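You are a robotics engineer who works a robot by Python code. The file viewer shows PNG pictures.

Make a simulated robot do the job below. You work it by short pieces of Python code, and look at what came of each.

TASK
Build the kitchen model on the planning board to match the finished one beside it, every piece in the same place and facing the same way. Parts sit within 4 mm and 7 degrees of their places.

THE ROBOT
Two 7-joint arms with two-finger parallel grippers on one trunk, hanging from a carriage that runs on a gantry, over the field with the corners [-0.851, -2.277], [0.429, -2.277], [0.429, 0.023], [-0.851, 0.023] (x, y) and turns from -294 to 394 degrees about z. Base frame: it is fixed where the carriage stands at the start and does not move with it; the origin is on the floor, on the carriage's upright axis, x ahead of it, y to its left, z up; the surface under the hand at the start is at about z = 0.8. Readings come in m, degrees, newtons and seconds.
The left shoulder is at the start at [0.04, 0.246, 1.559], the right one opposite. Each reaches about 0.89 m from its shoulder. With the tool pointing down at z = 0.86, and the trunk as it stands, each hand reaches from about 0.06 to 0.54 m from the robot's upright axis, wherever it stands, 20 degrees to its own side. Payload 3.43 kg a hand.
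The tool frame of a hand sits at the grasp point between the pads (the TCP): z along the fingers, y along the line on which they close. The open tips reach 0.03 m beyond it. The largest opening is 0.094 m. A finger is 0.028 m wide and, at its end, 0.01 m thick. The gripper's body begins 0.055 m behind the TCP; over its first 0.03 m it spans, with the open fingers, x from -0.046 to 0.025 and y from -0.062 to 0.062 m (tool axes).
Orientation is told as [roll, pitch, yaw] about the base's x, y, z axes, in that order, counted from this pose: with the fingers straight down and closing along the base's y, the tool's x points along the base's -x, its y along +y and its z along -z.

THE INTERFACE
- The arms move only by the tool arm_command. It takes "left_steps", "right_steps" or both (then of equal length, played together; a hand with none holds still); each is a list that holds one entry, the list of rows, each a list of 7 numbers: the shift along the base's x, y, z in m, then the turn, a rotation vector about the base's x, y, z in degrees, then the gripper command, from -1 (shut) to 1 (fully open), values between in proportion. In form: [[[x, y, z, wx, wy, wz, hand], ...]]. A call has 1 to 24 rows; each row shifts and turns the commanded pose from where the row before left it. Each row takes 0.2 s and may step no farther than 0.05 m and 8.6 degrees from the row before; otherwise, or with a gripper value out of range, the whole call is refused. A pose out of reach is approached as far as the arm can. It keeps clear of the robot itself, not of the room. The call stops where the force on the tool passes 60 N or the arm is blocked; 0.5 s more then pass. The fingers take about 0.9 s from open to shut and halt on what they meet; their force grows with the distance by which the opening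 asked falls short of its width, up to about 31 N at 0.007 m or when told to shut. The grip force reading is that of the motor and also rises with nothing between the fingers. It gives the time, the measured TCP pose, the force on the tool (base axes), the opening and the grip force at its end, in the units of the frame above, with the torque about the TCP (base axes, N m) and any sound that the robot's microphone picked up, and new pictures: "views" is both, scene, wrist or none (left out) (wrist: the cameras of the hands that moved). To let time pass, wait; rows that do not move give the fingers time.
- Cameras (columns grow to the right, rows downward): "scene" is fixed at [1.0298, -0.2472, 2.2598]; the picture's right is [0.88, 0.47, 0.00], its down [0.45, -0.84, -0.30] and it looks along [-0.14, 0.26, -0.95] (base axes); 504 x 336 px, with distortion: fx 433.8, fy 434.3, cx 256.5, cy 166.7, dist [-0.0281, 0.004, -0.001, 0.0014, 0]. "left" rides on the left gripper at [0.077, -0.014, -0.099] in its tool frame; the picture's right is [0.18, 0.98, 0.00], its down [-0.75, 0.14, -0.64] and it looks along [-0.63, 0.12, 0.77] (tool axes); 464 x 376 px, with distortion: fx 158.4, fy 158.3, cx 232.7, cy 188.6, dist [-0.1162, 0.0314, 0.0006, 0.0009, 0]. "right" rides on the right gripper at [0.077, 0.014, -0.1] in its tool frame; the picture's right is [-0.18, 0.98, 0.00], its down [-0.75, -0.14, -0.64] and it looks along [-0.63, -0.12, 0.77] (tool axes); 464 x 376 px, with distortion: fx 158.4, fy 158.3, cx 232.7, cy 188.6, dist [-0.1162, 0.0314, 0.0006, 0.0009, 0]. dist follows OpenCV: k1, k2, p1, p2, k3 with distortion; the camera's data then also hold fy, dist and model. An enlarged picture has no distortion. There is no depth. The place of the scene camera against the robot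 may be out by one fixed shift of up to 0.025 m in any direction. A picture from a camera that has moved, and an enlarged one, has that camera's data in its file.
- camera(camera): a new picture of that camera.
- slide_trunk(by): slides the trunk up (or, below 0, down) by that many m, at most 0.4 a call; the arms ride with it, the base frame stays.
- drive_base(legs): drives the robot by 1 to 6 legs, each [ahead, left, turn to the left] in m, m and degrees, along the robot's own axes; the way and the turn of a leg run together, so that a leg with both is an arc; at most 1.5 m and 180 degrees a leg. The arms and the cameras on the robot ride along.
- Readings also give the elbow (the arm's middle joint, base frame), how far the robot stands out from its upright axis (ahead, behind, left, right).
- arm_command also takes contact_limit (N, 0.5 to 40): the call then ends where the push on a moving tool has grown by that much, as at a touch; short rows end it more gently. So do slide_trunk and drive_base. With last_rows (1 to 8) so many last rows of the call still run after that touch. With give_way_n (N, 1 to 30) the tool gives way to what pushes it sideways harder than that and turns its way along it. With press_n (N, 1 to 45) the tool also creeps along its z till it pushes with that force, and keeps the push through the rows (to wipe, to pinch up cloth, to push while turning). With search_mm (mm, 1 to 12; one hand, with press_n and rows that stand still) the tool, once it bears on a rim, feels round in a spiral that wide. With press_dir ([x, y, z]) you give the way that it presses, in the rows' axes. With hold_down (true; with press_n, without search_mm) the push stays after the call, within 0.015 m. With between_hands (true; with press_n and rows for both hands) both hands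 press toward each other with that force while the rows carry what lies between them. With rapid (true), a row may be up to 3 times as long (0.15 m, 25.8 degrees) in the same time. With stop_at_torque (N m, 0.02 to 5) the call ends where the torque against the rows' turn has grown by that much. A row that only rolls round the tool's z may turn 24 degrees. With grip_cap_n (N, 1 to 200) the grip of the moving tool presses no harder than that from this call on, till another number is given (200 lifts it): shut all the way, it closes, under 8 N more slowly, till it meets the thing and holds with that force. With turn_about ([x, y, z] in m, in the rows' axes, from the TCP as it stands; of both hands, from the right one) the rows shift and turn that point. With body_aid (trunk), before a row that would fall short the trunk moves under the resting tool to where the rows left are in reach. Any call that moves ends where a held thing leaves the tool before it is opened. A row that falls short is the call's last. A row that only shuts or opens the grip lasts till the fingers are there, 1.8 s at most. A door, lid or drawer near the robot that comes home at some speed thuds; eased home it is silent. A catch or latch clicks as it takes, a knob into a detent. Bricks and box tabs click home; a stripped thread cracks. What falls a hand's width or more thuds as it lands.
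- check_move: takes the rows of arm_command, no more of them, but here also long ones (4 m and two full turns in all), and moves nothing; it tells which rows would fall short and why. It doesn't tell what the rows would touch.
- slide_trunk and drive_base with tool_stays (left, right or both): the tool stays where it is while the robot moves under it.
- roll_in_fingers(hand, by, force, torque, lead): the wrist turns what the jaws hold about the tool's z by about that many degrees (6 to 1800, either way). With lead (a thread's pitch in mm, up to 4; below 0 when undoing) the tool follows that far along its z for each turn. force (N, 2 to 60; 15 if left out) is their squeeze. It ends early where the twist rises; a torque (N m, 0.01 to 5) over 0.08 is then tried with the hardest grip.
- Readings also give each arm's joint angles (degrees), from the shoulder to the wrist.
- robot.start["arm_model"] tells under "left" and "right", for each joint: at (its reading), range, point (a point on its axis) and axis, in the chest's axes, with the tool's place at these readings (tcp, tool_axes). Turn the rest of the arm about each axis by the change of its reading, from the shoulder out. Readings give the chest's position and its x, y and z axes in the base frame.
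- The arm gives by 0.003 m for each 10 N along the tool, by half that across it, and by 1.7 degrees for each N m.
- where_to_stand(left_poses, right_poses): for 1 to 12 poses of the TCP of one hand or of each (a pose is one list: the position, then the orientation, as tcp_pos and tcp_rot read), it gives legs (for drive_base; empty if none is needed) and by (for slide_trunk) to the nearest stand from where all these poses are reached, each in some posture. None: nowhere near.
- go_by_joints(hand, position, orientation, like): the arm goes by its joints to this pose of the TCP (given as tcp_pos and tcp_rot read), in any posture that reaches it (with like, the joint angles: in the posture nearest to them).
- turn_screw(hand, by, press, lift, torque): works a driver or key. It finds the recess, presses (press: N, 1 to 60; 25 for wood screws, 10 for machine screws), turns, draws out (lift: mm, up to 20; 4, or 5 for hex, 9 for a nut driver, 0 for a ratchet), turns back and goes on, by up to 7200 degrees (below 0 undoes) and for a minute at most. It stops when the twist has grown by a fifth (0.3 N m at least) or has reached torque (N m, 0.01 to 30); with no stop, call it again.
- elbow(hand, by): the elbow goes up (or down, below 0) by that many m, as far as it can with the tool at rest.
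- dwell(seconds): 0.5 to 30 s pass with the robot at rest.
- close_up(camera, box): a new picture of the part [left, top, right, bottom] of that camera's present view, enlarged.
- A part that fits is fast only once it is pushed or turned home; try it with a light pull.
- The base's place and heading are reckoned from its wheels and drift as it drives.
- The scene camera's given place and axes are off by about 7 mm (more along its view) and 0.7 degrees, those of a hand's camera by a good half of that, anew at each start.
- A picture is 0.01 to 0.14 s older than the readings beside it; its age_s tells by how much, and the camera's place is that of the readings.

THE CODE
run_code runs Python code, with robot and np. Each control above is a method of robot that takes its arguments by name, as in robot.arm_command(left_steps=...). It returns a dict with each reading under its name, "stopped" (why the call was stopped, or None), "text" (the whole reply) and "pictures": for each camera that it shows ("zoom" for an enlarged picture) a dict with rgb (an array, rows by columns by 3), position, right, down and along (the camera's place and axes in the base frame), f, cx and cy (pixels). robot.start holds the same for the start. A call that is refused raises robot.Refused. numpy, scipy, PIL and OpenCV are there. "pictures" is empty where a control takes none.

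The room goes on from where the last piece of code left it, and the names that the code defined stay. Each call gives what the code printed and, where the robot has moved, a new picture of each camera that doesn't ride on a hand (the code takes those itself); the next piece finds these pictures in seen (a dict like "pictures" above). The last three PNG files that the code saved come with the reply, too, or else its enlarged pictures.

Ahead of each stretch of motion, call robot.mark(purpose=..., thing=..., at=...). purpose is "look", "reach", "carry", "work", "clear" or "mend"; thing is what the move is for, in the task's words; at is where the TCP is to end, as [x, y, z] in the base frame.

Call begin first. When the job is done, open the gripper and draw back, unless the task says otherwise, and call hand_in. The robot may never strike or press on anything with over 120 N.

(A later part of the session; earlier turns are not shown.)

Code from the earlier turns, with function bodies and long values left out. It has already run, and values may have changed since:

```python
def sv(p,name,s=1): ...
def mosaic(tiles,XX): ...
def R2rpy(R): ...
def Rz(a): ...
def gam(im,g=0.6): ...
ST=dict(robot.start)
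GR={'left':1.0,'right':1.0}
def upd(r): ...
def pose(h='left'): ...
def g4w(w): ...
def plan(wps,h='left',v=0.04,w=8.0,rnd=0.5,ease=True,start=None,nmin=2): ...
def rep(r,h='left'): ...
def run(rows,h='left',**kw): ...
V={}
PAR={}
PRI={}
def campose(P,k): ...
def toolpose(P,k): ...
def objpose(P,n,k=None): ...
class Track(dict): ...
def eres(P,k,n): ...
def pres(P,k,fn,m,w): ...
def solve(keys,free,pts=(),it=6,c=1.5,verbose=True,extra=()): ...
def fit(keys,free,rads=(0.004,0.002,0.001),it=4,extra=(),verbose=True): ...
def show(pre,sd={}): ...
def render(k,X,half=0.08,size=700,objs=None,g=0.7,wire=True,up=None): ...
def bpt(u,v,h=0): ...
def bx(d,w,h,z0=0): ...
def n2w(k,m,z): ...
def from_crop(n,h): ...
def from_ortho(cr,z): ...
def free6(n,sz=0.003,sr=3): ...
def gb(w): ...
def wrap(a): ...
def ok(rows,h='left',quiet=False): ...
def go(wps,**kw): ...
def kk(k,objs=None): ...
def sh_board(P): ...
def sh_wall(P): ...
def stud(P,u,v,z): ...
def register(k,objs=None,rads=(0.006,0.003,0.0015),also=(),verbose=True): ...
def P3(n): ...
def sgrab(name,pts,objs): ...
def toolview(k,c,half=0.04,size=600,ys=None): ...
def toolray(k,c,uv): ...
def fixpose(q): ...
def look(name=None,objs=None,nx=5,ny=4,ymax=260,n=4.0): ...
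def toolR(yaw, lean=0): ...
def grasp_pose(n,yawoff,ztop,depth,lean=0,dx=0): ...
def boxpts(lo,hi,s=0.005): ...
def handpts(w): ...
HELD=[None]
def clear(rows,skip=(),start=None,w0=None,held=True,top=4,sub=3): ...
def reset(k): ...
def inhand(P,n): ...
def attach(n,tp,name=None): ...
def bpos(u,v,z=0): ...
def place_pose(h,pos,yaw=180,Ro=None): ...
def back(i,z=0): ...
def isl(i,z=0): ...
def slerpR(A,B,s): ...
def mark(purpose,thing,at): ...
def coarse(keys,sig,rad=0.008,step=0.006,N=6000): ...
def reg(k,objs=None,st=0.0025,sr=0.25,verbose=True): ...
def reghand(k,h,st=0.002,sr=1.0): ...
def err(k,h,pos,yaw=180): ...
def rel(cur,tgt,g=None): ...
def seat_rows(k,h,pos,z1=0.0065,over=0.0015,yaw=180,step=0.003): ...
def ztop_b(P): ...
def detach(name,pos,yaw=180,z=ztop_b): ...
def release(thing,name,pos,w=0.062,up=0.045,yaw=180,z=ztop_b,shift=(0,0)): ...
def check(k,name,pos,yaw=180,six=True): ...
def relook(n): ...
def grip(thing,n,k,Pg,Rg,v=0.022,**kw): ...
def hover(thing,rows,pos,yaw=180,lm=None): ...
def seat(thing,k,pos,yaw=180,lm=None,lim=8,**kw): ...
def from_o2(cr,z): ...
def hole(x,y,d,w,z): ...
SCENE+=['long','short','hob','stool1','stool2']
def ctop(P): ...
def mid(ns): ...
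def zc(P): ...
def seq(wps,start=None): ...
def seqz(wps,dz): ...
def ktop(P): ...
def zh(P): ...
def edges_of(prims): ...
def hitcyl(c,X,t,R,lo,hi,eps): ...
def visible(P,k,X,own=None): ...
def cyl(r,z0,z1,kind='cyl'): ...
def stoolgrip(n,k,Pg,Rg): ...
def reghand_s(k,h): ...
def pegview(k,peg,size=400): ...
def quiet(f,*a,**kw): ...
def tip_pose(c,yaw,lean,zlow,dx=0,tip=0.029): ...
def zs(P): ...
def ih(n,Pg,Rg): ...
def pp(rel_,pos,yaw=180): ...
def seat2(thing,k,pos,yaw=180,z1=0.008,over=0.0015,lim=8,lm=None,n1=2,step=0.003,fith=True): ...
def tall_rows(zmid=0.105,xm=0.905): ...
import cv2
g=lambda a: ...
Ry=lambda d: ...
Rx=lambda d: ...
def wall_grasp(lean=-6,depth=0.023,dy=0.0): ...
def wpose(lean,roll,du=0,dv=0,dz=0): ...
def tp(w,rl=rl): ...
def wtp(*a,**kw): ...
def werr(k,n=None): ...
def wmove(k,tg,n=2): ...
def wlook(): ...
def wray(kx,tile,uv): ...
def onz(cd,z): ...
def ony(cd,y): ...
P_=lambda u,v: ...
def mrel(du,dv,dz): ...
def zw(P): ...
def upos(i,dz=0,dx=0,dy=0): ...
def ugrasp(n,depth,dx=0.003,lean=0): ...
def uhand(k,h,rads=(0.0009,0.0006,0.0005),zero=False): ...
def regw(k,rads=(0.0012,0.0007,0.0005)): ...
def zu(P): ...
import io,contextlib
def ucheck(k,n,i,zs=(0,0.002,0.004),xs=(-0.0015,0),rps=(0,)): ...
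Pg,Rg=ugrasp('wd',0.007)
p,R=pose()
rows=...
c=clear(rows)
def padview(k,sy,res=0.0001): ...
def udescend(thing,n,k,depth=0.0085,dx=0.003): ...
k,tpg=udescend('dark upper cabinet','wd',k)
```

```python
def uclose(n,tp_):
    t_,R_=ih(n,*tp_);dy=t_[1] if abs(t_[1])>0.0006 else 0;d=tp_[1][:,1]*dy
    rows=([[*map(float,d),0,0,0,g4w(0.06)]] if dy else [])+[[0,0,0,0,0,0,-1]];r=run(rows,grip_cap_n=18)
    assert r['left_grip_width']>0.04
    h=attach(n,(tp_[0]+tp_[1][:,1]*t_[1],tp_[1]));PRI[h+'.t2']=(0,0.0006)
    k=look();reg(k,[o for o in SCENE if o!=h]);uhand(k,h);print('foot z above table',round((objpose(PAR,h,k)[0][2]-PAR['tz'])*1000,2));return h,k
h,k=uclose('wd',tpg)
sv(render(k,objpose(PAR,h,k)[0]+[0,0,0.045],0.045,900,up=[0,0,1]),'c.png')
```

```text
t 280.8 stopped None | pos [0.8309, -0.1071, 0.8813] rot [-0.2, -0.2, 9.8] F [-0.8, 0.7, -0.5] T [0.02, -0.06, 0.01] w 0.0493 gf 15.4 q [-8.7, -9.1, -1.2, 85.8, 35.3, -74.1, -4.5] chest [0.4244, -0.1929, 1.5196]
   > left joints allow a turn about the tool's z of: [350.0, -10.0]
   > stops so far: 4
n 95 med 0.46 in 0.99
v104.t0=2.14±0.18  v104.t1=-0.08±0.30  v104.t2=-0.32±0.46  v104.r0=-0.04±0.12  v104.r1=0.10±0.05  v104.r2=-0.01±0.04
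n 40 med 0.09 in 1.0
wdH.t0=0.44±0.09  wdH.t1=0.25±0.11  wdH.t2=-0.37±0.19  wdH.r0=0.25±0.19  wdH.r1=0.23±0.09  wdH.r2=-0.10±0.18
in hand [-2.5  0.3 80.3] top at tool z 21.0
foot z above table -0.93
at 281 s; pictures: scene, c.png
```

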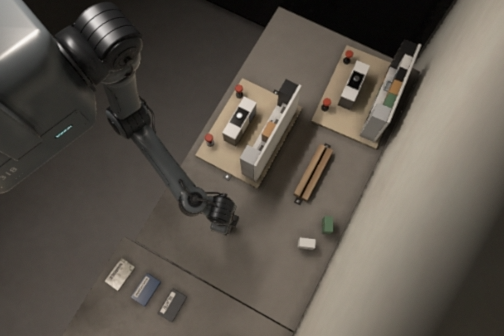

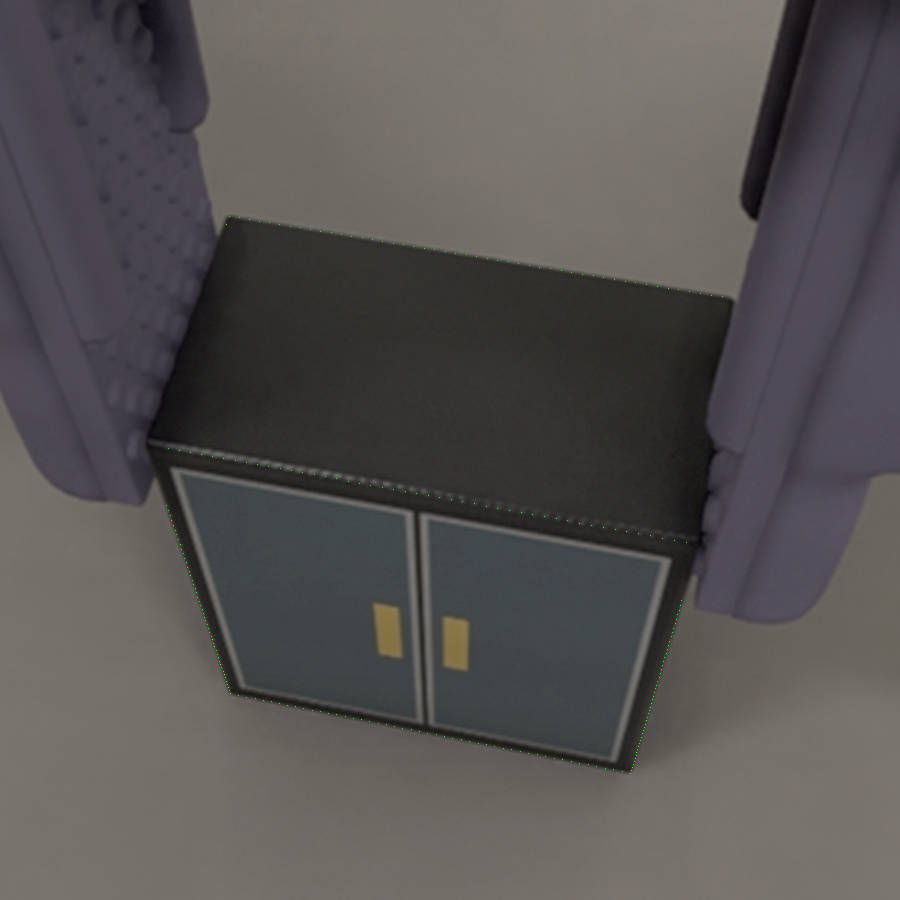

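```python
LM=[n for n in SCENE if n!=h]
pu=upos(3,dx=-0.0002);Pp,Rp=place_pose(h,pu);p,R=pose()
rows=plan([(p+[0,0,0.03],R),([0.775,-0.02,0.96],slerpR(R,Rp,0.5)),([0.738,0.08,1.02],Rp),([0.755,0.225,1.032],Rp),(Pp+[-0.035,0.008,0.016],Rp),(Pp+[-0.006,0.005,0.0145],Rp)],v=0.034)
c=clear(rows[1:],start=(p+np.array(rows[0][:3]),R),top=6);assert c>0.004 and ok(rows)
mark('carry','dark upper cabinet',Pp+[0,0,0.008]);r=run(rows);assert not r['stopped']
k=look();regw(k);PRI[h+'.t2']=(PAR[h+'.t2'],0.0003);uhand(k,h);err(k,h,upos(3))
ucheck(k,'Pw_o',2,zs=(0,))
sv(render(k,pu+[0,-0.02,0.035],0.06,1000,up=[0,0,1]),'c.png')
```

```text
clear: Pw_o/f- 4.8@15, Pw_o/held 4.8@14, Pwall/held 6.0@15, Pwall/f- 8.1@15, Pwall/f+ 8.2@15, table/held 18.9@1 of 15
16 rows: every row is in reach
t 284.4 stopped None | pos [0.818, 0.2528, 1.0283] rot [0.3, -0.1, 0.3] F [0.4, -0.2, 0.3] T [0.02, 0.0, 0.01] w 0.0493 gf 15.5 q [-8.5, -0.5, 48.9, 106.4, 30.3, -101.9, -58.0] chest [0.4245, -0.1929, 1.5198]
   > left joints allow a turn about the tool's z of: [170.0, -20.0]
   > stops so far: 4
n 477 med 0.7 in 0.93
v105.t0=-1.25±0.04  v105.t1=-0.75±0.07  v105.t2=-0.61±0.05  v105.r0=0.07±0.02  v105.r1=0.08±0.01  v105.r2=0.06±0.01
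n 86 med 0.43 in 0.99
Pwall.x=842.83±0.17  Pwall.y=223.49±0.07  Pwall.a=180.08±0.02  Pwall.z=0.71±0.10  Pwall.rp=0.18±0.07  Pwall.rq=0.00±0.02
n 40 med 0.22 in 1.0
wdH.t0=0.17±0.09  wdH.t1=0.29±0.11  wdH.t2=-0.14±0.17  wdH.r0=0.31±0.19  wdH.r1=0.17±0.09  wdH.r2=-0.04±0.18
in hand [-2.8  0.3 80.6] top at tool z 21.2
offset mm [-6.11  4.92 15.06] rot [0.04 0.27 0.1 ]
Pw_o n 37 med 0.89 in 0.95 offset mm [ 0.83 -0.04  0.75] rot [ 0.16 -0.8   1.25]
Pw_o n 45 med 0.44 in 0.91 offset mm [-1.6   0.06  0.8 ] rot [0.38 0.33 0.14]
at 284 s; pictures: scene, c.png
```

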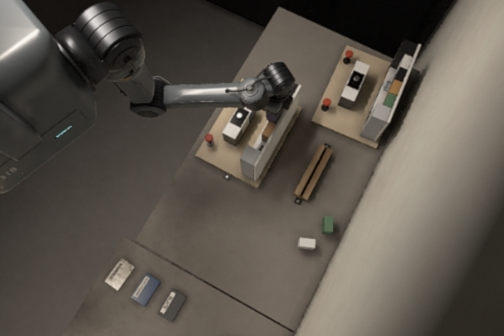

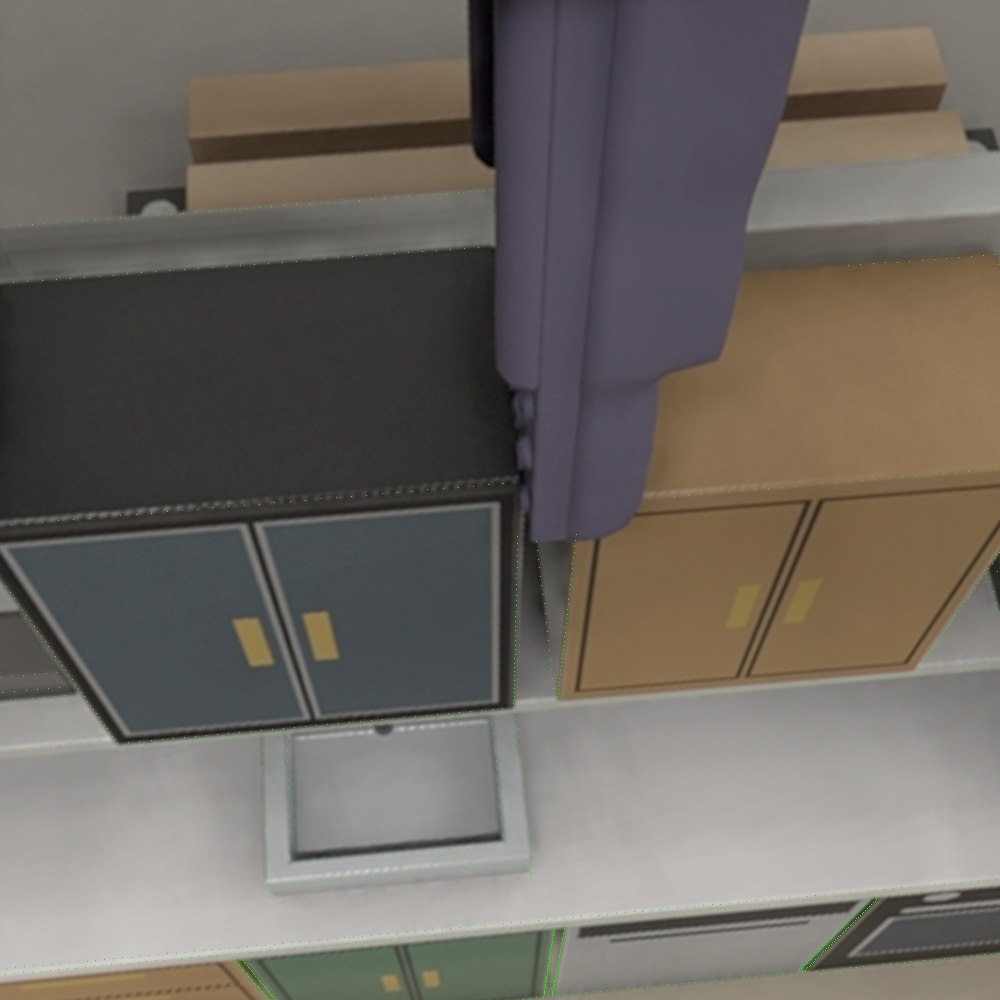

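```python
quiet(ucheck,'v101','Pw_o',2)
def utarget(i,dz,dx=-0.0001,dy=0,tilt=-0.25):
    return place_pose(HELD[0],upos(i,dz,dx,dy),Ro=Ry(tilt)@Rz(np.degrees(PAR['Pwall.a'])))
a=utarget(3,0.0105);b=utarget(3,0.0083)
rows=wmove(k,a,2)+[rel(a,b)];assert ok(rows)
r=run(rows,contact_limit=2.5)
k=look();regw(k,rads=(0.002,0.001,0.0006));uhand(k,h);err(k,h,upos(3))
print('tip above orange',round((toolpose(PAR,k)[0][2]-0.0285-upos(2)[2]-PAR['u.h'])*1000,1))
sv(render(k,pu+[0,-0.01,0.035],0.05,1000,up=[0,0,1]),'c.png')
```

```text
3 rows: every row is in reach
t 285.4 stopped None | pos [0.8218, 0.2484, 1.0243] rot [0.4, -0.5, -0.2] F [-0.4, 0.3, -0.9] T [0.02, 0.07, -0.01] w 0.0493 gf 15.8 q [-8.0, -1.1, 48.5, 105.8, 30.2, -100.3, -58.1] chest [0.4244, -0.1929, 1.5198]
   > left joints allow a turn about the tool's z of: [180.0, -30.0]
   > stops so far: 4
n 477 med 0.64 in 0.91
v106.t0=-0.52±0.04  v106.t1=0.33±0.06  v106.t2=-0.21±0.05  v106.r0=0.06±0.02  v106.r1=-0.02±0.01  v106.r2=0.06±0.01
n 104 med 0.46 in 0.98
Pwall.x=842.82±0.16  Pwall.y=223.53±0.06  Pwall.a=180.09±0.02  Pwall.z=0.71±0.09  Pwall.rp=0.19±0.07  Pwall.rq=0.00±0.02
n 40 med 0.33 in 1.0
wdH.t0=0.47±0.09  wdH.t1=0.17±0.11  wdH.t2=-0.62±0.17  wdH.r0=-0.09±0.20  wdH.r1=0.18±0.09  wdH.r2=-0.44±0.18
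in hand [-2.5  0.2 80.1] top at tool z 20.8
offset mm [-0.58  0.7   9.75] rot [ 0.68 -0.26  0.01]
tip above orange 2.0
at 285 s; pictures: scene, c.png
```

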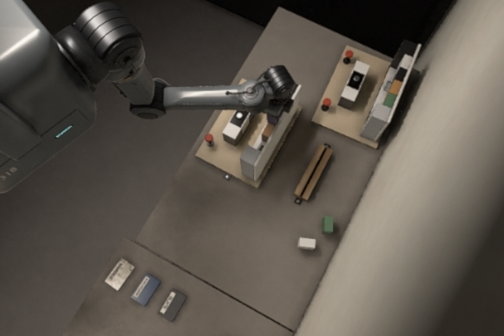

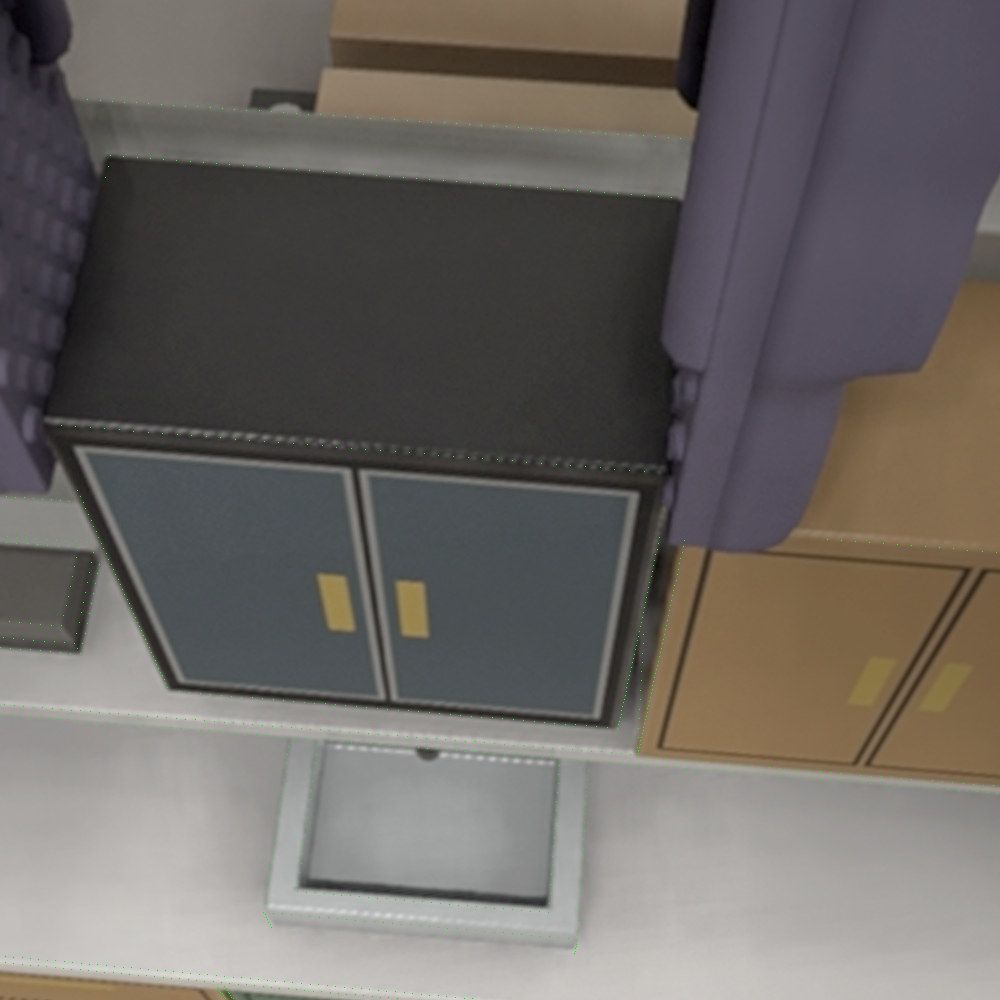

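```python
b=utarget(3,0.0083,dx=0.0,dy=0.0001);rows=wmove(k,b,1);print(np.round(rows[0],4));rows[0][3]*=0.6
r=run(rows,contact_limit=2.5)
k=look();regw(k,rads=(0.002,0.001,0.0006));uhand(k,h);err(k,h,upos(3))
print('tip above orange',round((toolpose(PAR,k)[0][2]-0.0285-upos(2)[2]-PAR['u.h'])*1000,1))
sv(render(k,pu+[0,-0.01,0.035],0.05,1000,up=[0,0,1]),'c.png')
```

```text
[ 0.0006  0.0004 -0.0014 -0.6827  0.0135  0.0637 -1.    ]
t 286.6 stopped stopped in row 1 (left hand): the force on the tool changed by as much as was asked; the commanded pose now lies on the row's line, as far along as the tool got | pos [0.8226, 0.2496, 1.0224] rot [-0.1, -0.8, -0.2] F [-0.5, 0.1, 0.3] T [-0.06, -0.03, -0.01] w 0.0493 gf 15.3 q [-7.4, -1.4, 49.2, 105.5, 30.1, -100.3, -58.8] chest [0.4244, -0.1928, 1.5198]
   > left joints allow a turn about the tool's z of: [180.0, -30.0]
   > stops so far: 4
   > stopped in row 1 (left hand): the force on the tool changed by as much as was asked; the commanded pose now lies on the row's line, as far along as the tool got
n 481 med 0.66 in 0.92
v107.t0=-0.09±0.04  v107.t1=0.58±0.06  v107.t2=-0.42±0.04  v107.r0=0.02±0.02  v107.r1=-0.04±0.01  v107.r2=-0.01±0.01
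n 103 med 0.41 in 0.98
Pwall.x=842.80±0.16  Pwall.y=223.51±0.06  Pwall.a=180.08±0.02  Pwall.z=0.71±0.09  Pwall.rp=0.05±0.07  Pwall.rq=0.00±0.02
n 38 med 0.28 in 1.0
wdH.t0=0.47±0.09  wdH.t1=0.17±0.12  wdH.t2=-0.64±0.17  wdH.r0=-0.07±0.21  wdH.r1=0.16±0.09  wdH.r2=-0.38±0.19
in hand [-2.5  0.2 80.1] top at tool z 20.7
offset mm [ 0.08 -0.05  8.39] rot [ 0.21 -0.5  -0.05]
tip above orange 0.6
at 287 s; pictures: scene, c.png
```

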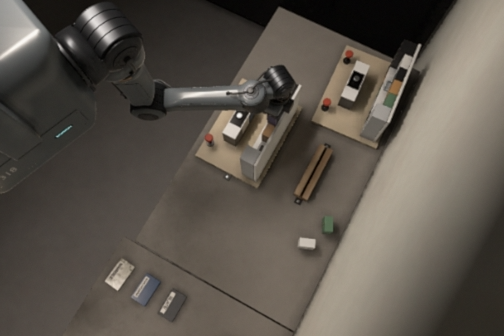

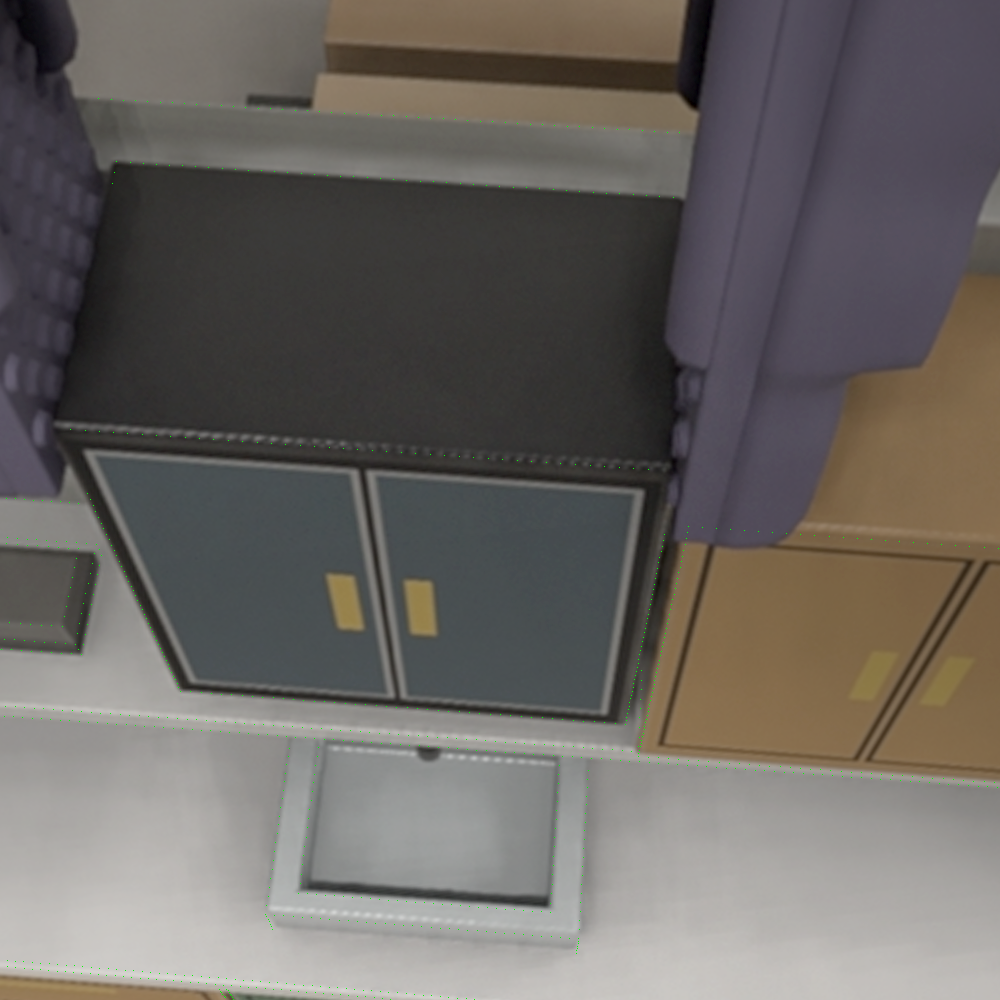

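```python
def urelease(thing,name,i,w=0.056,up=0.022,shift=-0.012):
    detach(name,upos(i),180,zu);p,R=pose();GR['left']=g4w(w)
    rows=[[0,0,0.0003,0,0,0,g4w(w)],[0,0,0,0,0,0,g4w(w)]]+plan([(p+[shift,0,up],R)],v=0.02)
    assert ok(rows,quiet=True);mark('clear',thing,p+[shift,0,up]);r=run(rows);print(r['text'][-300:] if 'sound' in r['text'] else '')
    k=look();regw(k,rads=(0.002,0.001,0.0006));ucheck(k,name,i);return k
k=urelease('dark upper cabinet','Pw_d',3)
sv(render(k,pu+[0,-0.02,0.03],0.06,1000,up=[0,0,1]),'c.png')
```

```text
t 288.5 stopped None | pos [0.8101, 0.2486, 1.0452] rot [-0.1, -0.8, -0.2] F [0.3, -0.3, 0.0] T [-0.02, 0.01, 0.03] w 0.0562 gf 0.0 q [-9.8, -1.3, 49.1, 110.3, 29.9, -104.0, -58.0] chest [0.4245, -0.1929, 1.5198]
   > left joints allow a turn about the tool's z of: [170.0, -20.0]
   > stops so far: 4

n 495 med 0.73 in 0.97
v108.t0=0.05±0.05  v108.t1=-1.00±0.07  v108.t2=-1.00±0.05  v108.r0=0.01±0.02  v108.r1=-0.04±0.02  v108.r2=0.02±0.01
n 107 med 0.44 in 0.94
Pwall.x=842.87±0.17  Pwall.y=223.45±0.06  Pwall.a=180.07±0.02  Pwall.z=0.72±0.10  Pwall.rp=0.25±0.07  Pwall.rq=-0.00±0.02
Pw_d n 49 med 0.38 in 0.9 offset mm [-1.27  0.23  0.95] rot [-0.22  0.07  0.18]
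Pw_d n 50 med 0.43 in 1.0 offset mm [-1.11  0.27  0.66] rot [-0.08 -0.5   0.04]
Pw_d n 31 med 0.17 in 1.0 offset mm [ 1.07  0.02 -2.71] rot [-0.02 -0.26  0.16]
at 288 s; pictures: scene, c.png
```

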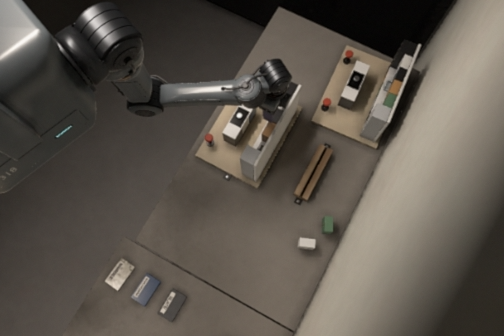

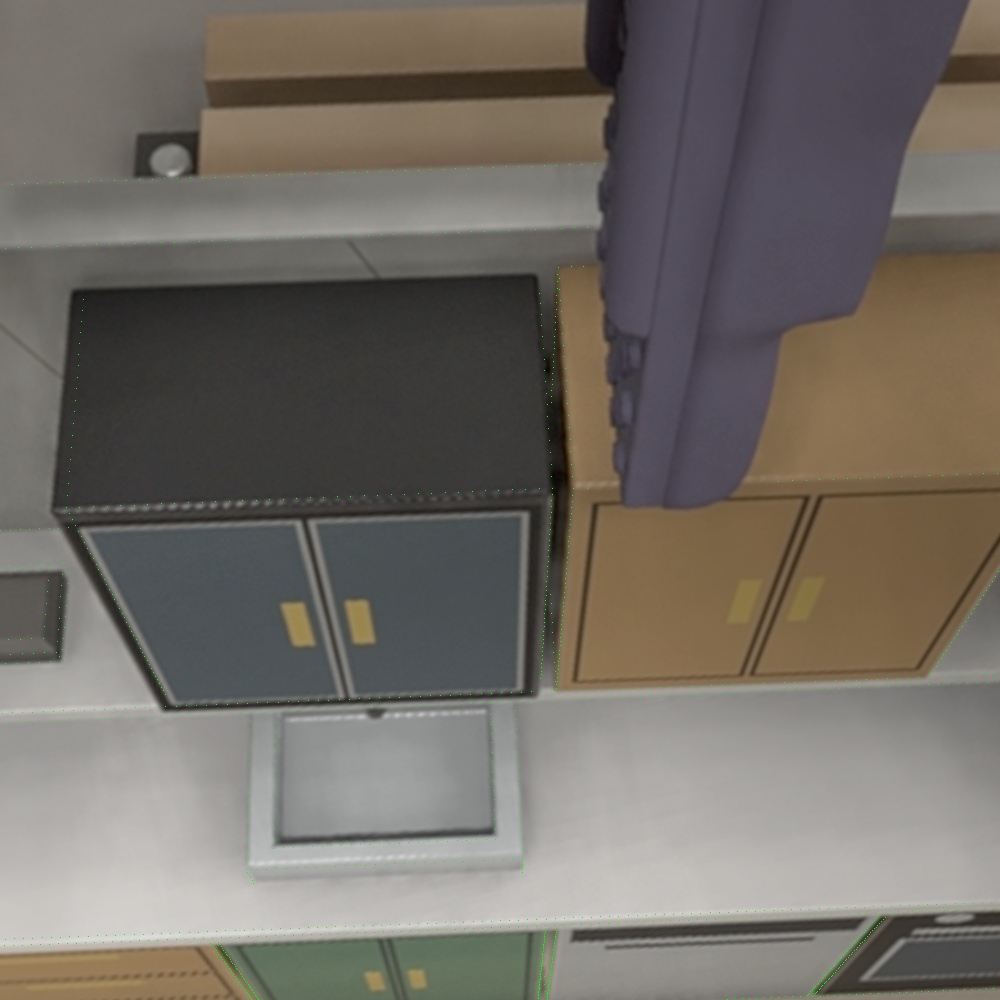

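```python
def ucheck(k,n,i,zs=(0,0.002,0.004),xs=(-0.0015,-0.0005),rps=(0,)):
    if n+'.z' not in PAR: free6(n,0.002,1.5)
    u=upos(i);res=[];names=[n+s for s in ('.x','.y','.a','.z','.rp','.rq')]
    PRI[n+'.x']=(u[0],0.003);PRI[n+'.y']=(u[1],0.003);PRI[n+'.z']=(0,0.004)
    for z0 in zs:
        for x0 in xs:
          for rp in rps:
            for a,b in zip(names,(u[0]+x0,u[1],PAR['Pwall.a'],z0,np.radians(rp),0)): PAR[a]=b
            f=io.StringIO()
            with contextlib.redirect_stdout(f): fit(kk(k,[n]),(n+'.',),rads=(0.0009,0.0006,0.0005))
            w=f.getvalue().split();res.append((float(w[3])+2*(1-float(w[5]))-0.03*int(w[1]),f.getvalue().strip(),[PAR[a] for a in names]))
    res.sort(key=lambda a:a[0])
    for sc,tx,vals in res[:3][::-1]:
        for a,b in zip(names,vals): PAR[a]=b
        print(n,tx,end=' ');err(k,n,u)
ucheck(k,'Pw_d',3);ucheck(k,'Pw_o',2)
for n in ('Ptall','Pfridge'): check(k,n,back(6 if n=='Ptall' else 1))
Pg,Rg=ugrasp('ww',0.0085);p,R=pose()
rows=plan([([0.89,0.19,1.048],slerpR(R,Rg,0.3),g4w(0.062)),([1.03,0.03,0.975],slerpR(R,Rg,0.85),g4w(0.068)),(Pg+[0,0,0.03],Rg)],v=0.045);c=clear(rows);ok(rows)
Pp,Rp=pp(ih('ww',Pg,Rg),upos(4))
seq([([1.03,0.03,0.975],slerpR(R,Rg,0.85)),(Pg,Rg),(Pg+[0,0,0.04],Rg),([0.98,0.12,1.06],slerpR(Rg,Rp,0.4)),([0.87,0.24,1.10],slerpR(Rg,Rp,0.7)),([0.785,0.28,1.10],slerpR(Rg,Rp,0.85)),([0.775,0.285,1.06],Rp),(Pp+[-0.033,-0.004,0.018],Rp)])
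sv(np.zeros((8,8,3),np.uint8),'b.png')
```

```text
Pw_d n 49 med 0.38 in 0.9 offset mm [-1.27  0.23  0.95] rot [-0.22  0.07  0.18]
Pw_d n 47 med 0.28 in 0.91 offset mm [-1.32  0.22  1.12] rot [-0.2   0.05  0.14]
Pw_d n 50 med 0.43 in 1.0 offset mm [-1.11  0.27  0.66] rot [-0.08 -0.5   0.04]
Pw_o n 39 med 0.23 in 0.97 offset mm [ 0.11 -0.54  1.23] rot [-0.36 -0.66 -0.19]
Pw_o n 47 med 0.32 in 0.96 offset mm [-0.84 -0.19  1.44] rot [-0.04 -0.63 -0.16]
Pw_o n 47 med 0.28 in 0.96 offset mm [ 0.04 -0.46  1.61] rot [-0.35 -1.49 -0.16]
n 64 med 0.3 in 0.97
Ptall offset mm [-0.85  1.13  0.14] rot [ 0.32 -0.16 -1.62]
n 64 med 0.28 in 1.0
Pfridge offset mm [ 0.35 -2.09 -0.53] rot [-0.44 -0.36 -0.07]
clear: Pwall/f+ 16.6@1, Pwall/f- 16.9@1, Pw_o/f- 21.4@1, Pw_d/f+ 22.2@1 of 12
12 rows: every row is in reach
8 rows: left hand would fall short: row 2 (row 2: the arm is stretched; short by 0.005 m and 0.0 degrees; another posture of the arm reaches the last pose; with body_aid the robot looks for a place from which the rows are in reach)
at 288 s; pictures: scene, b.png
```

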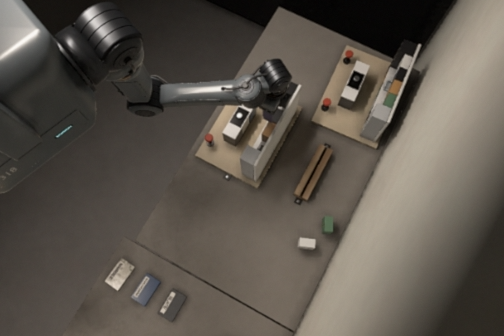

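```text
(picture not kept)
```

```python
for n,i,vs in (('Pfridge',1,['v81','v86','v97','v98','v99','v101']),('Ptall',6,['v85','v97','v101','v105','v106','v107','v108'])):
    b=back(i);PAR[n+'.x']=b[0]-0.0008;PAR[n+'.y']=b[1];PAR[n+'.a']=np.pi;PAR[n+'.z']=0;PAR[n+'.rp']=0;PAR[n+'.rq']=0
    PRI[n+'.rp']=(0,np.radians(0.1));PRI[n+'.rq']=(0,np.radians(0.1));PRI[n+'.z']=(0,0.0005)
    fit([(v_,n) for v_ in vs],(n+'.',),rads=(0.0015,0.001,0.0006));err(k,n,b)
quiet(ucheck,'v101','Pw_o',2)
print('gap 4',objpose(PAR,'Pw_d')[0][1]+PAR['u.w']/2,objpose(PAR,'Ptall')[0][1]-0.0249,upos(4)[1]);print('gap 1',objpose(PAR,'Pfridge')[0][1]+0.0249,objpose(PAR,'Pw_o')[0][1]-PAR['u.w']/2,upos(1)[1])
print(ST['right_tcp_pos'],ST['stands out'])
sv(np.hstack([render(k,back(6,0.15),0.06,700,up=[0,0,1]),render(k,back(1,0.15),0.06,700,up=[0,0,1])]),'b.png')
```

```text
n 402 med 0.45 in 0.97
offset mm [-0.61 -0.03  0.19] rot [-0.   -0.19 -0.08]
n 482 med 0.25 in 0.99
offset mm [-0.76  0.04 -0.16] rot [-0.16 -0.06 -0.22]
gap 4 0.2739730364090528 0.32581434687251143 0.2999740672797627
gap 1 0.12038888003543025 0.1726541529641421 0.146881420291874
[0.4889, -0.7168, 1.0818] [0.302, 0.094, 0.601, 0.654]
at 288 s; pictures: b.png
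```

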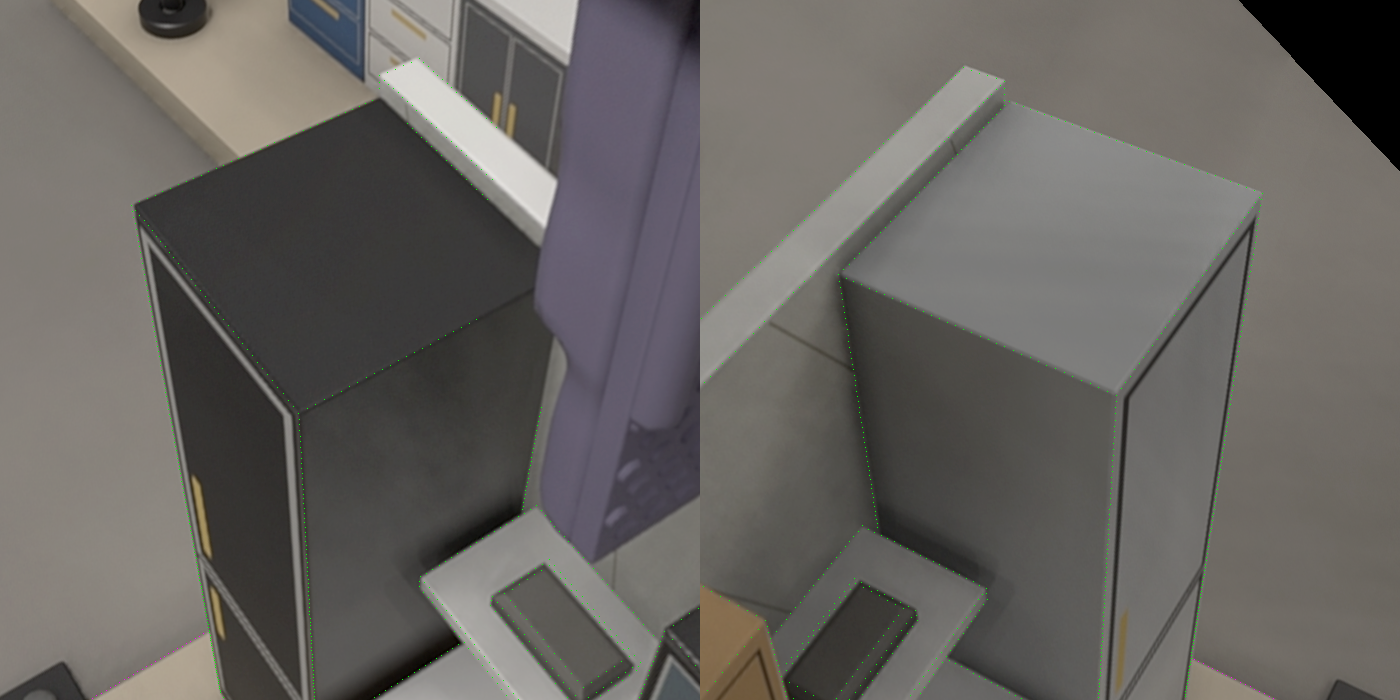

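```python
Pg,Rg=ugrasp('ww',0.0085);p,R=pose()
rows=plan([([0.89,0.19,1.048],slerpR(R,Rg,0.3),g4w(0.062)),([1.04,0.02,1.0],slerpR(R,Rg,0.88),g4w(0.068)),(Pg+[0,0,0.08],Rg)],v=0.045);c=clear(rows+[[0,0,-0.05,0,0,0,g4w(0.068)]]);assert c>0.008 and ok(rows)
mark('reach','white upper cabinet',Pg);r=run(rows);assert not r['stopped']
r=upd(robot.slide_trunk(by=-0.05));rep(r)
k=relook('ww')
sv(V[k]['full']['rgb'],'b.png');sv(render(k,[*P3('ww')[0],0.845],0.05,800,up=[0,0,1]),'c.png')
```

```text
clear: Pwall/f+ 16.6@1, Pwall/f- 16.9@2, Pw_d/f+ 22.2@1, Pw_o/f- 22.3@1 of 13
12 rows: every row is in reach
t 291.4 stopped None | pos [1.0894, -0.0345, 0.9599] rot [0.0, 0.1, -68.4] F [0.0, -0.1, -0.8] T [-0.01, -0.04, 0.0] w 0.0671 gf 0.2 q [29.0, 6.2, 12.2, 50.8, 4.2, -80.4, -65.9] chest [0.4242, -0.1928, 1.5198]
   > left joints allow a turn about the tool's z of: [260.0, -360.0]
   > stops so far: 4
t 292.6 stopped None | pos [1.0899, -0.0353, 0.9102] rot [0.1, 0.0, -68.3] F [0.1, -0.3, 0.1] T [0.01, -0.01, -0.03] w 0.0671 gf 0.0 q [29.2, 5.8, 12.4, 50.5, 6.4, -80.1, -68.1] chest [0.4255, -0.1937, 1.4697]
   > stops so far: 4
n 103 med 0.41 in 0.99
v109.t0=-0.05±0.09  v109.t1=-0.25±0.11  v109.t2=-0.79±0.09  v109.r0=0.15±0.07  v109.r1=0.00±0.07  v109.r2=0.09±0.04
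n 52 med 0.42 in 1.0
ww moved [0.03 0.08] 0.23
at 293 s; pictures: scene, b.png, c.png
```

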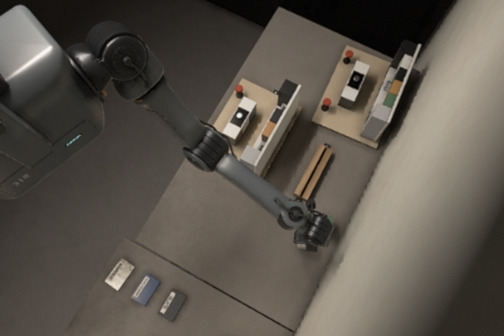

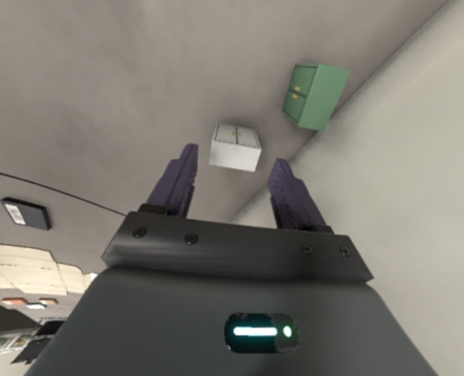

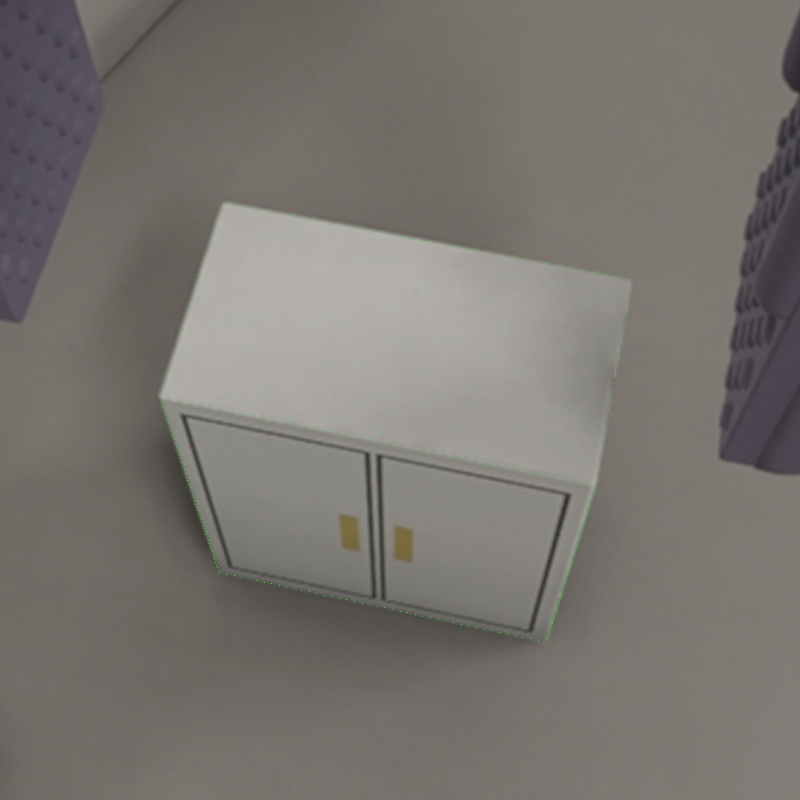

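```python
print(ST['left_elbow'])
k,tpg=udescend('white upper cabinet','ww',k,depth=0.0077)
sv(render(k,[*P3('ww')[0],0.85],0.05,700,up=[0,0,1]),'c.png')
```

```text
[0.7426, -0.0051, 1.1903]
clear: ww/f+ 9.2@2, ww/f- 9.2@3 of 3
t 293.7 stopped None | pos [1.09, -0.0363, 0.8839] rot [0.1, 0.1, -68.8] F [0.2, 0.1, 0.9] T [0.0, 0.01, 0.0] w 0.0671 gf 0.0 q [31.8, 6.3, 12.6, 42.2, 5.3, -74.5, -67.7] chest [0.4255, -0.1937, 1.4697]
   > left joints allow a turn about the tool's z of: [170.0, -290.0]
   > stops so far: 4
n 104 med 0.46 in 1.0
v110.t0=0.42±0.06  v110.t1=-0.80±0.07  v110.t2=-0.62±0.07  v110.r0=0.21±0.06  v110.r1=0.11±0.06  v110.r2=0.05±0.04
cabinet in tool frame [-3.3  0.2 82. ] top at 22.7 tool [  0.05   0.23 -68.7 ] want [  0.     0.   -68.43]
at 294 s; pictures: scene, c.png
```

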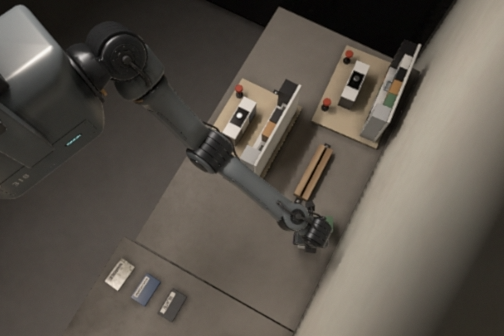

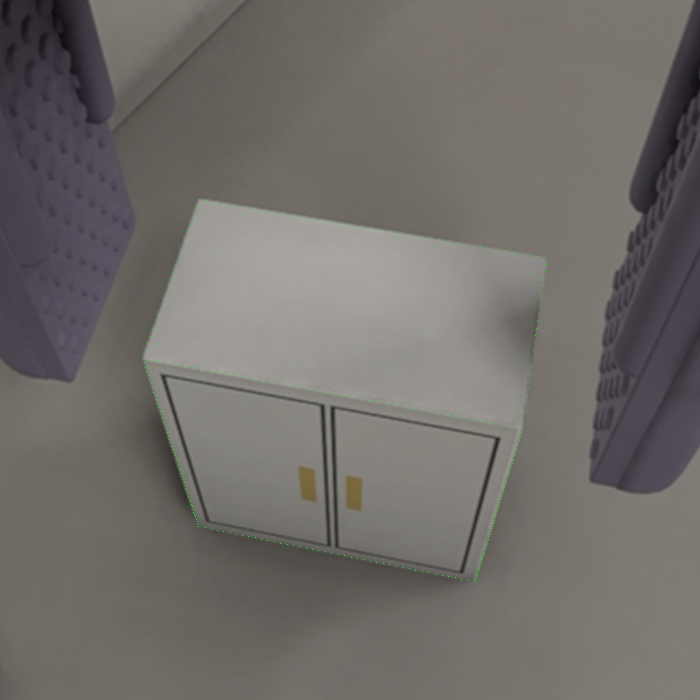

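```python
h,k=uclose('ww',tpg)
LM=[n for n in SCENE if n!=h]
pu=upos(4);Pp,Rp=place_pose(h,pu)
mark('carry','white upper cabinet',Pp+[0,0,0.01]);r=upd(robot.slide_trunk(by=0.09));rep(r)
k=look();reg(k,LM);uhand(k,h)
sv(render(k,objpose(PAR,h,k)[0]+[0,0,0.045],0.045,800,up=[0,0,1]),'c.png')
p,R=pose()
rows=plan([([1.0,0.09,1.06],slerpR(R,Rp,0.35)),([0.90,0.21,1.105],slerpR(R,Rp,0.7)),([0.80,0.275,1.105],slerpR(R,Rp,0.95)),([0.775,0.288,1.08],Rp),(Pp+[-0.04,-0.006,0.026],Rp),(Pp+[-0.034,-0.004,0.016],Rp)],v=0.034)
c=clear(rows,top=6);ok(rows)
```

```text
t 295.0 stopped None | pos [1.0901, -0.0363, 0.884] rot [0.1, 0.0, -68.8] F [0.4, 0.0, -0.2] T [0.01, -0.02, 0.0] w 0.0492 gf 16.8 q [31.8, 6.3, 12.6, 42.2, 5.3, -74.5, -67.7] chest [0.4254, -0.1937, 1.4697]
   > left joints allow a turn about the tool's z of: [170.0, -290.0]
   > stops so far: 4
n 52 med 0.27 in 0.98
v111.t0=1.09±0.18  v111.t1=-0.39±0.10  v111.t2=-0.45±0.16  v111.r0=-0.05±0.09  v111.r1=0.04±0.08  v111.r2=0.04±0.10
n 42 med 0.24 in 1.0
wwH.t0=0.34±0.09  wwH.t1=0.06±0.10  wwH.t2=-0.17±0.18  wwH.r0=0.00±0.16  wwH.r1=-0.23±0.09  wwH.r2=0.21±0.17
in hand [-3.   0.1 81.9] top at tool z 22.5
foot z above table 0.46
t 296.6 stopped None | pos [1.0905, -0.0347, 0.9734] rot [0.1, 0.1, -68.8] F [-0.8, -0.4, -0.7] T [0.01, 0.03, 0.02] w 0.0492 gf 17.1 q [31.9, 6.2, 12.8, 41.9, 6.1, -74.3, -68.5] chest [0.425, -0.1915, 1.5612]
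   > stops so far: 4
n 52 med 0.27 in 1.0
v112.t0=0.95±0.32  v112.t1=-0.78±0.26  v112.t2=-1.76±0.36  v112.r0=-0.10±0.10  v112.r1=0.13±0.10  v112.r2=0.01±0.12
n 42 med 0.34 in 0.98
wwH.t0=0.32±0.09  wwH.t1=-0.03±0.10  wwH.t2=-0.05±0.19  wwH.r0=0.12±0.16  wwH.r1=-0.16±0.09  wwH.r2=0.23±0.18
in hand [-3. -0. 82.] top at tool z 22.7
clear: Ptall/held 5.6@18, Pw_d/held 5.7@18, Ptall/f+ 5.9@18, Pw_d/f- 11.0@18, Pwall/held 17.4@18 of 18
18 rows: every row is in reach
at 297 s; pictures: scene, c.png
```

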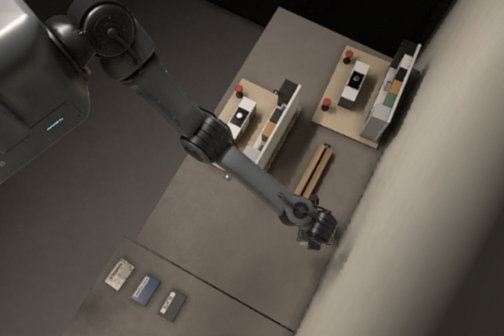

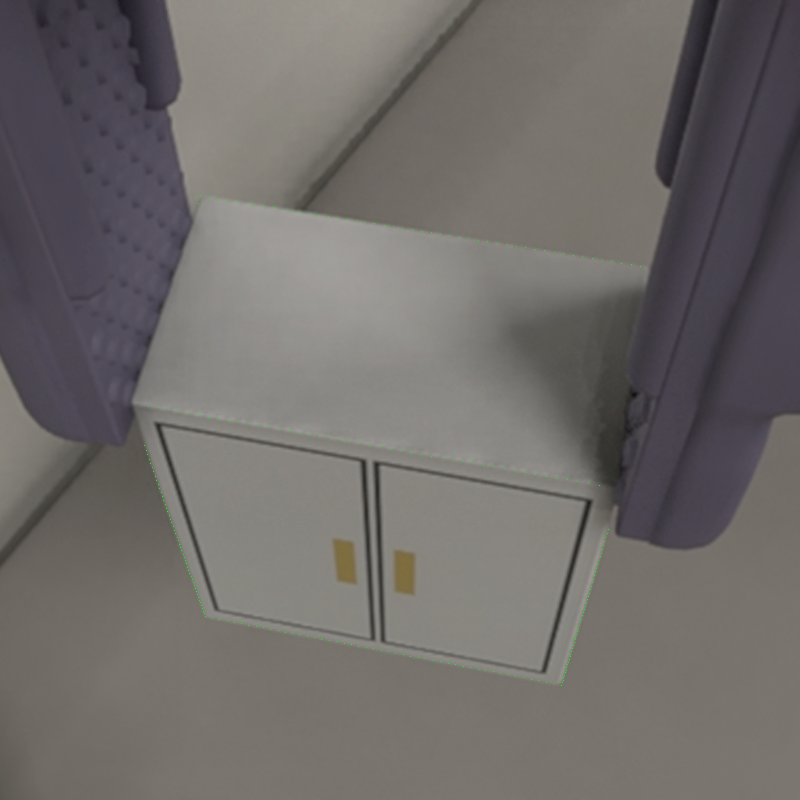

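```python
r=run(rows);assert not r['stopped']
k=look();regw(k);PRI[h+'.t2']=(PAR[h+'.t2'],0.0003);uhand(k,h);err(k,h,upos(4))
def tipz(k,n='Ptall'): print('tip above tall top',round((toolpose(PAR,k)[0][2]-0.029-ztop_b(PAR)-PAR['t.h'])*1000,1))
tipz(k)
sv(V[k]['full']['rgb'],'b.png');sv(render(k,pu+[-0.02,-0.005,0.04],0.06,1000,up=[0,0,1]),'c.png')
```

```text
t 300.7 stopped None | pos [0.7872, 0.2939, 1.0331] rot [-0.1, 0.6, 0.1] F [0.1, 0.2, 0.0] T [0.01, -0.02, 0.0] w 0.0492 gf 16.9 q [-4.9, -2.1, 59.7, 99.6, 27.0, -96.4, -66.5] chest [0.4243, -0.1921, 1.5601]
   > left joints allow a turn about the tool's z of: [180.0, -270.0]
   > stops so far: 4
n 453 med 0.95 in 0.9
v113.t0=-0.71±0.06  v113.t1=-0.12±0.07  v113.t2=-0.44±0.06  v113.r0=-0.04±0.02  v113.r1=0.00±0.02  v113.r2=0.14±0.01
n 57 med 0.48 in 1.0
Pwall.x=842.58±0.22  Pwall.y=222.91±0.15  Pwall.a=180.09±0.04  Pwall.z=0.31±0.18  Pwall.rp=0.03±0.10  Pwall.rq=0.00±0.02
n 42 med 0.46 in 0.98
wwH.t0=0.32±0.09  wwH.t1=0.09±0.11  wwH.t2=-0.11±0.17  wwH.r0=-0.00±0.17  wwH.r1=-0.10±0.09  wwH.r2=0.23±0.17
in hand [-3.   0.1 81.9] top at tool z 22.6
offset mm [-35.71  -4.32  18.65] rot [-0.06  0.17  0.18]
tip above tall top 9.2
at 301 s; pictures: scene, b.png, c.png
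```

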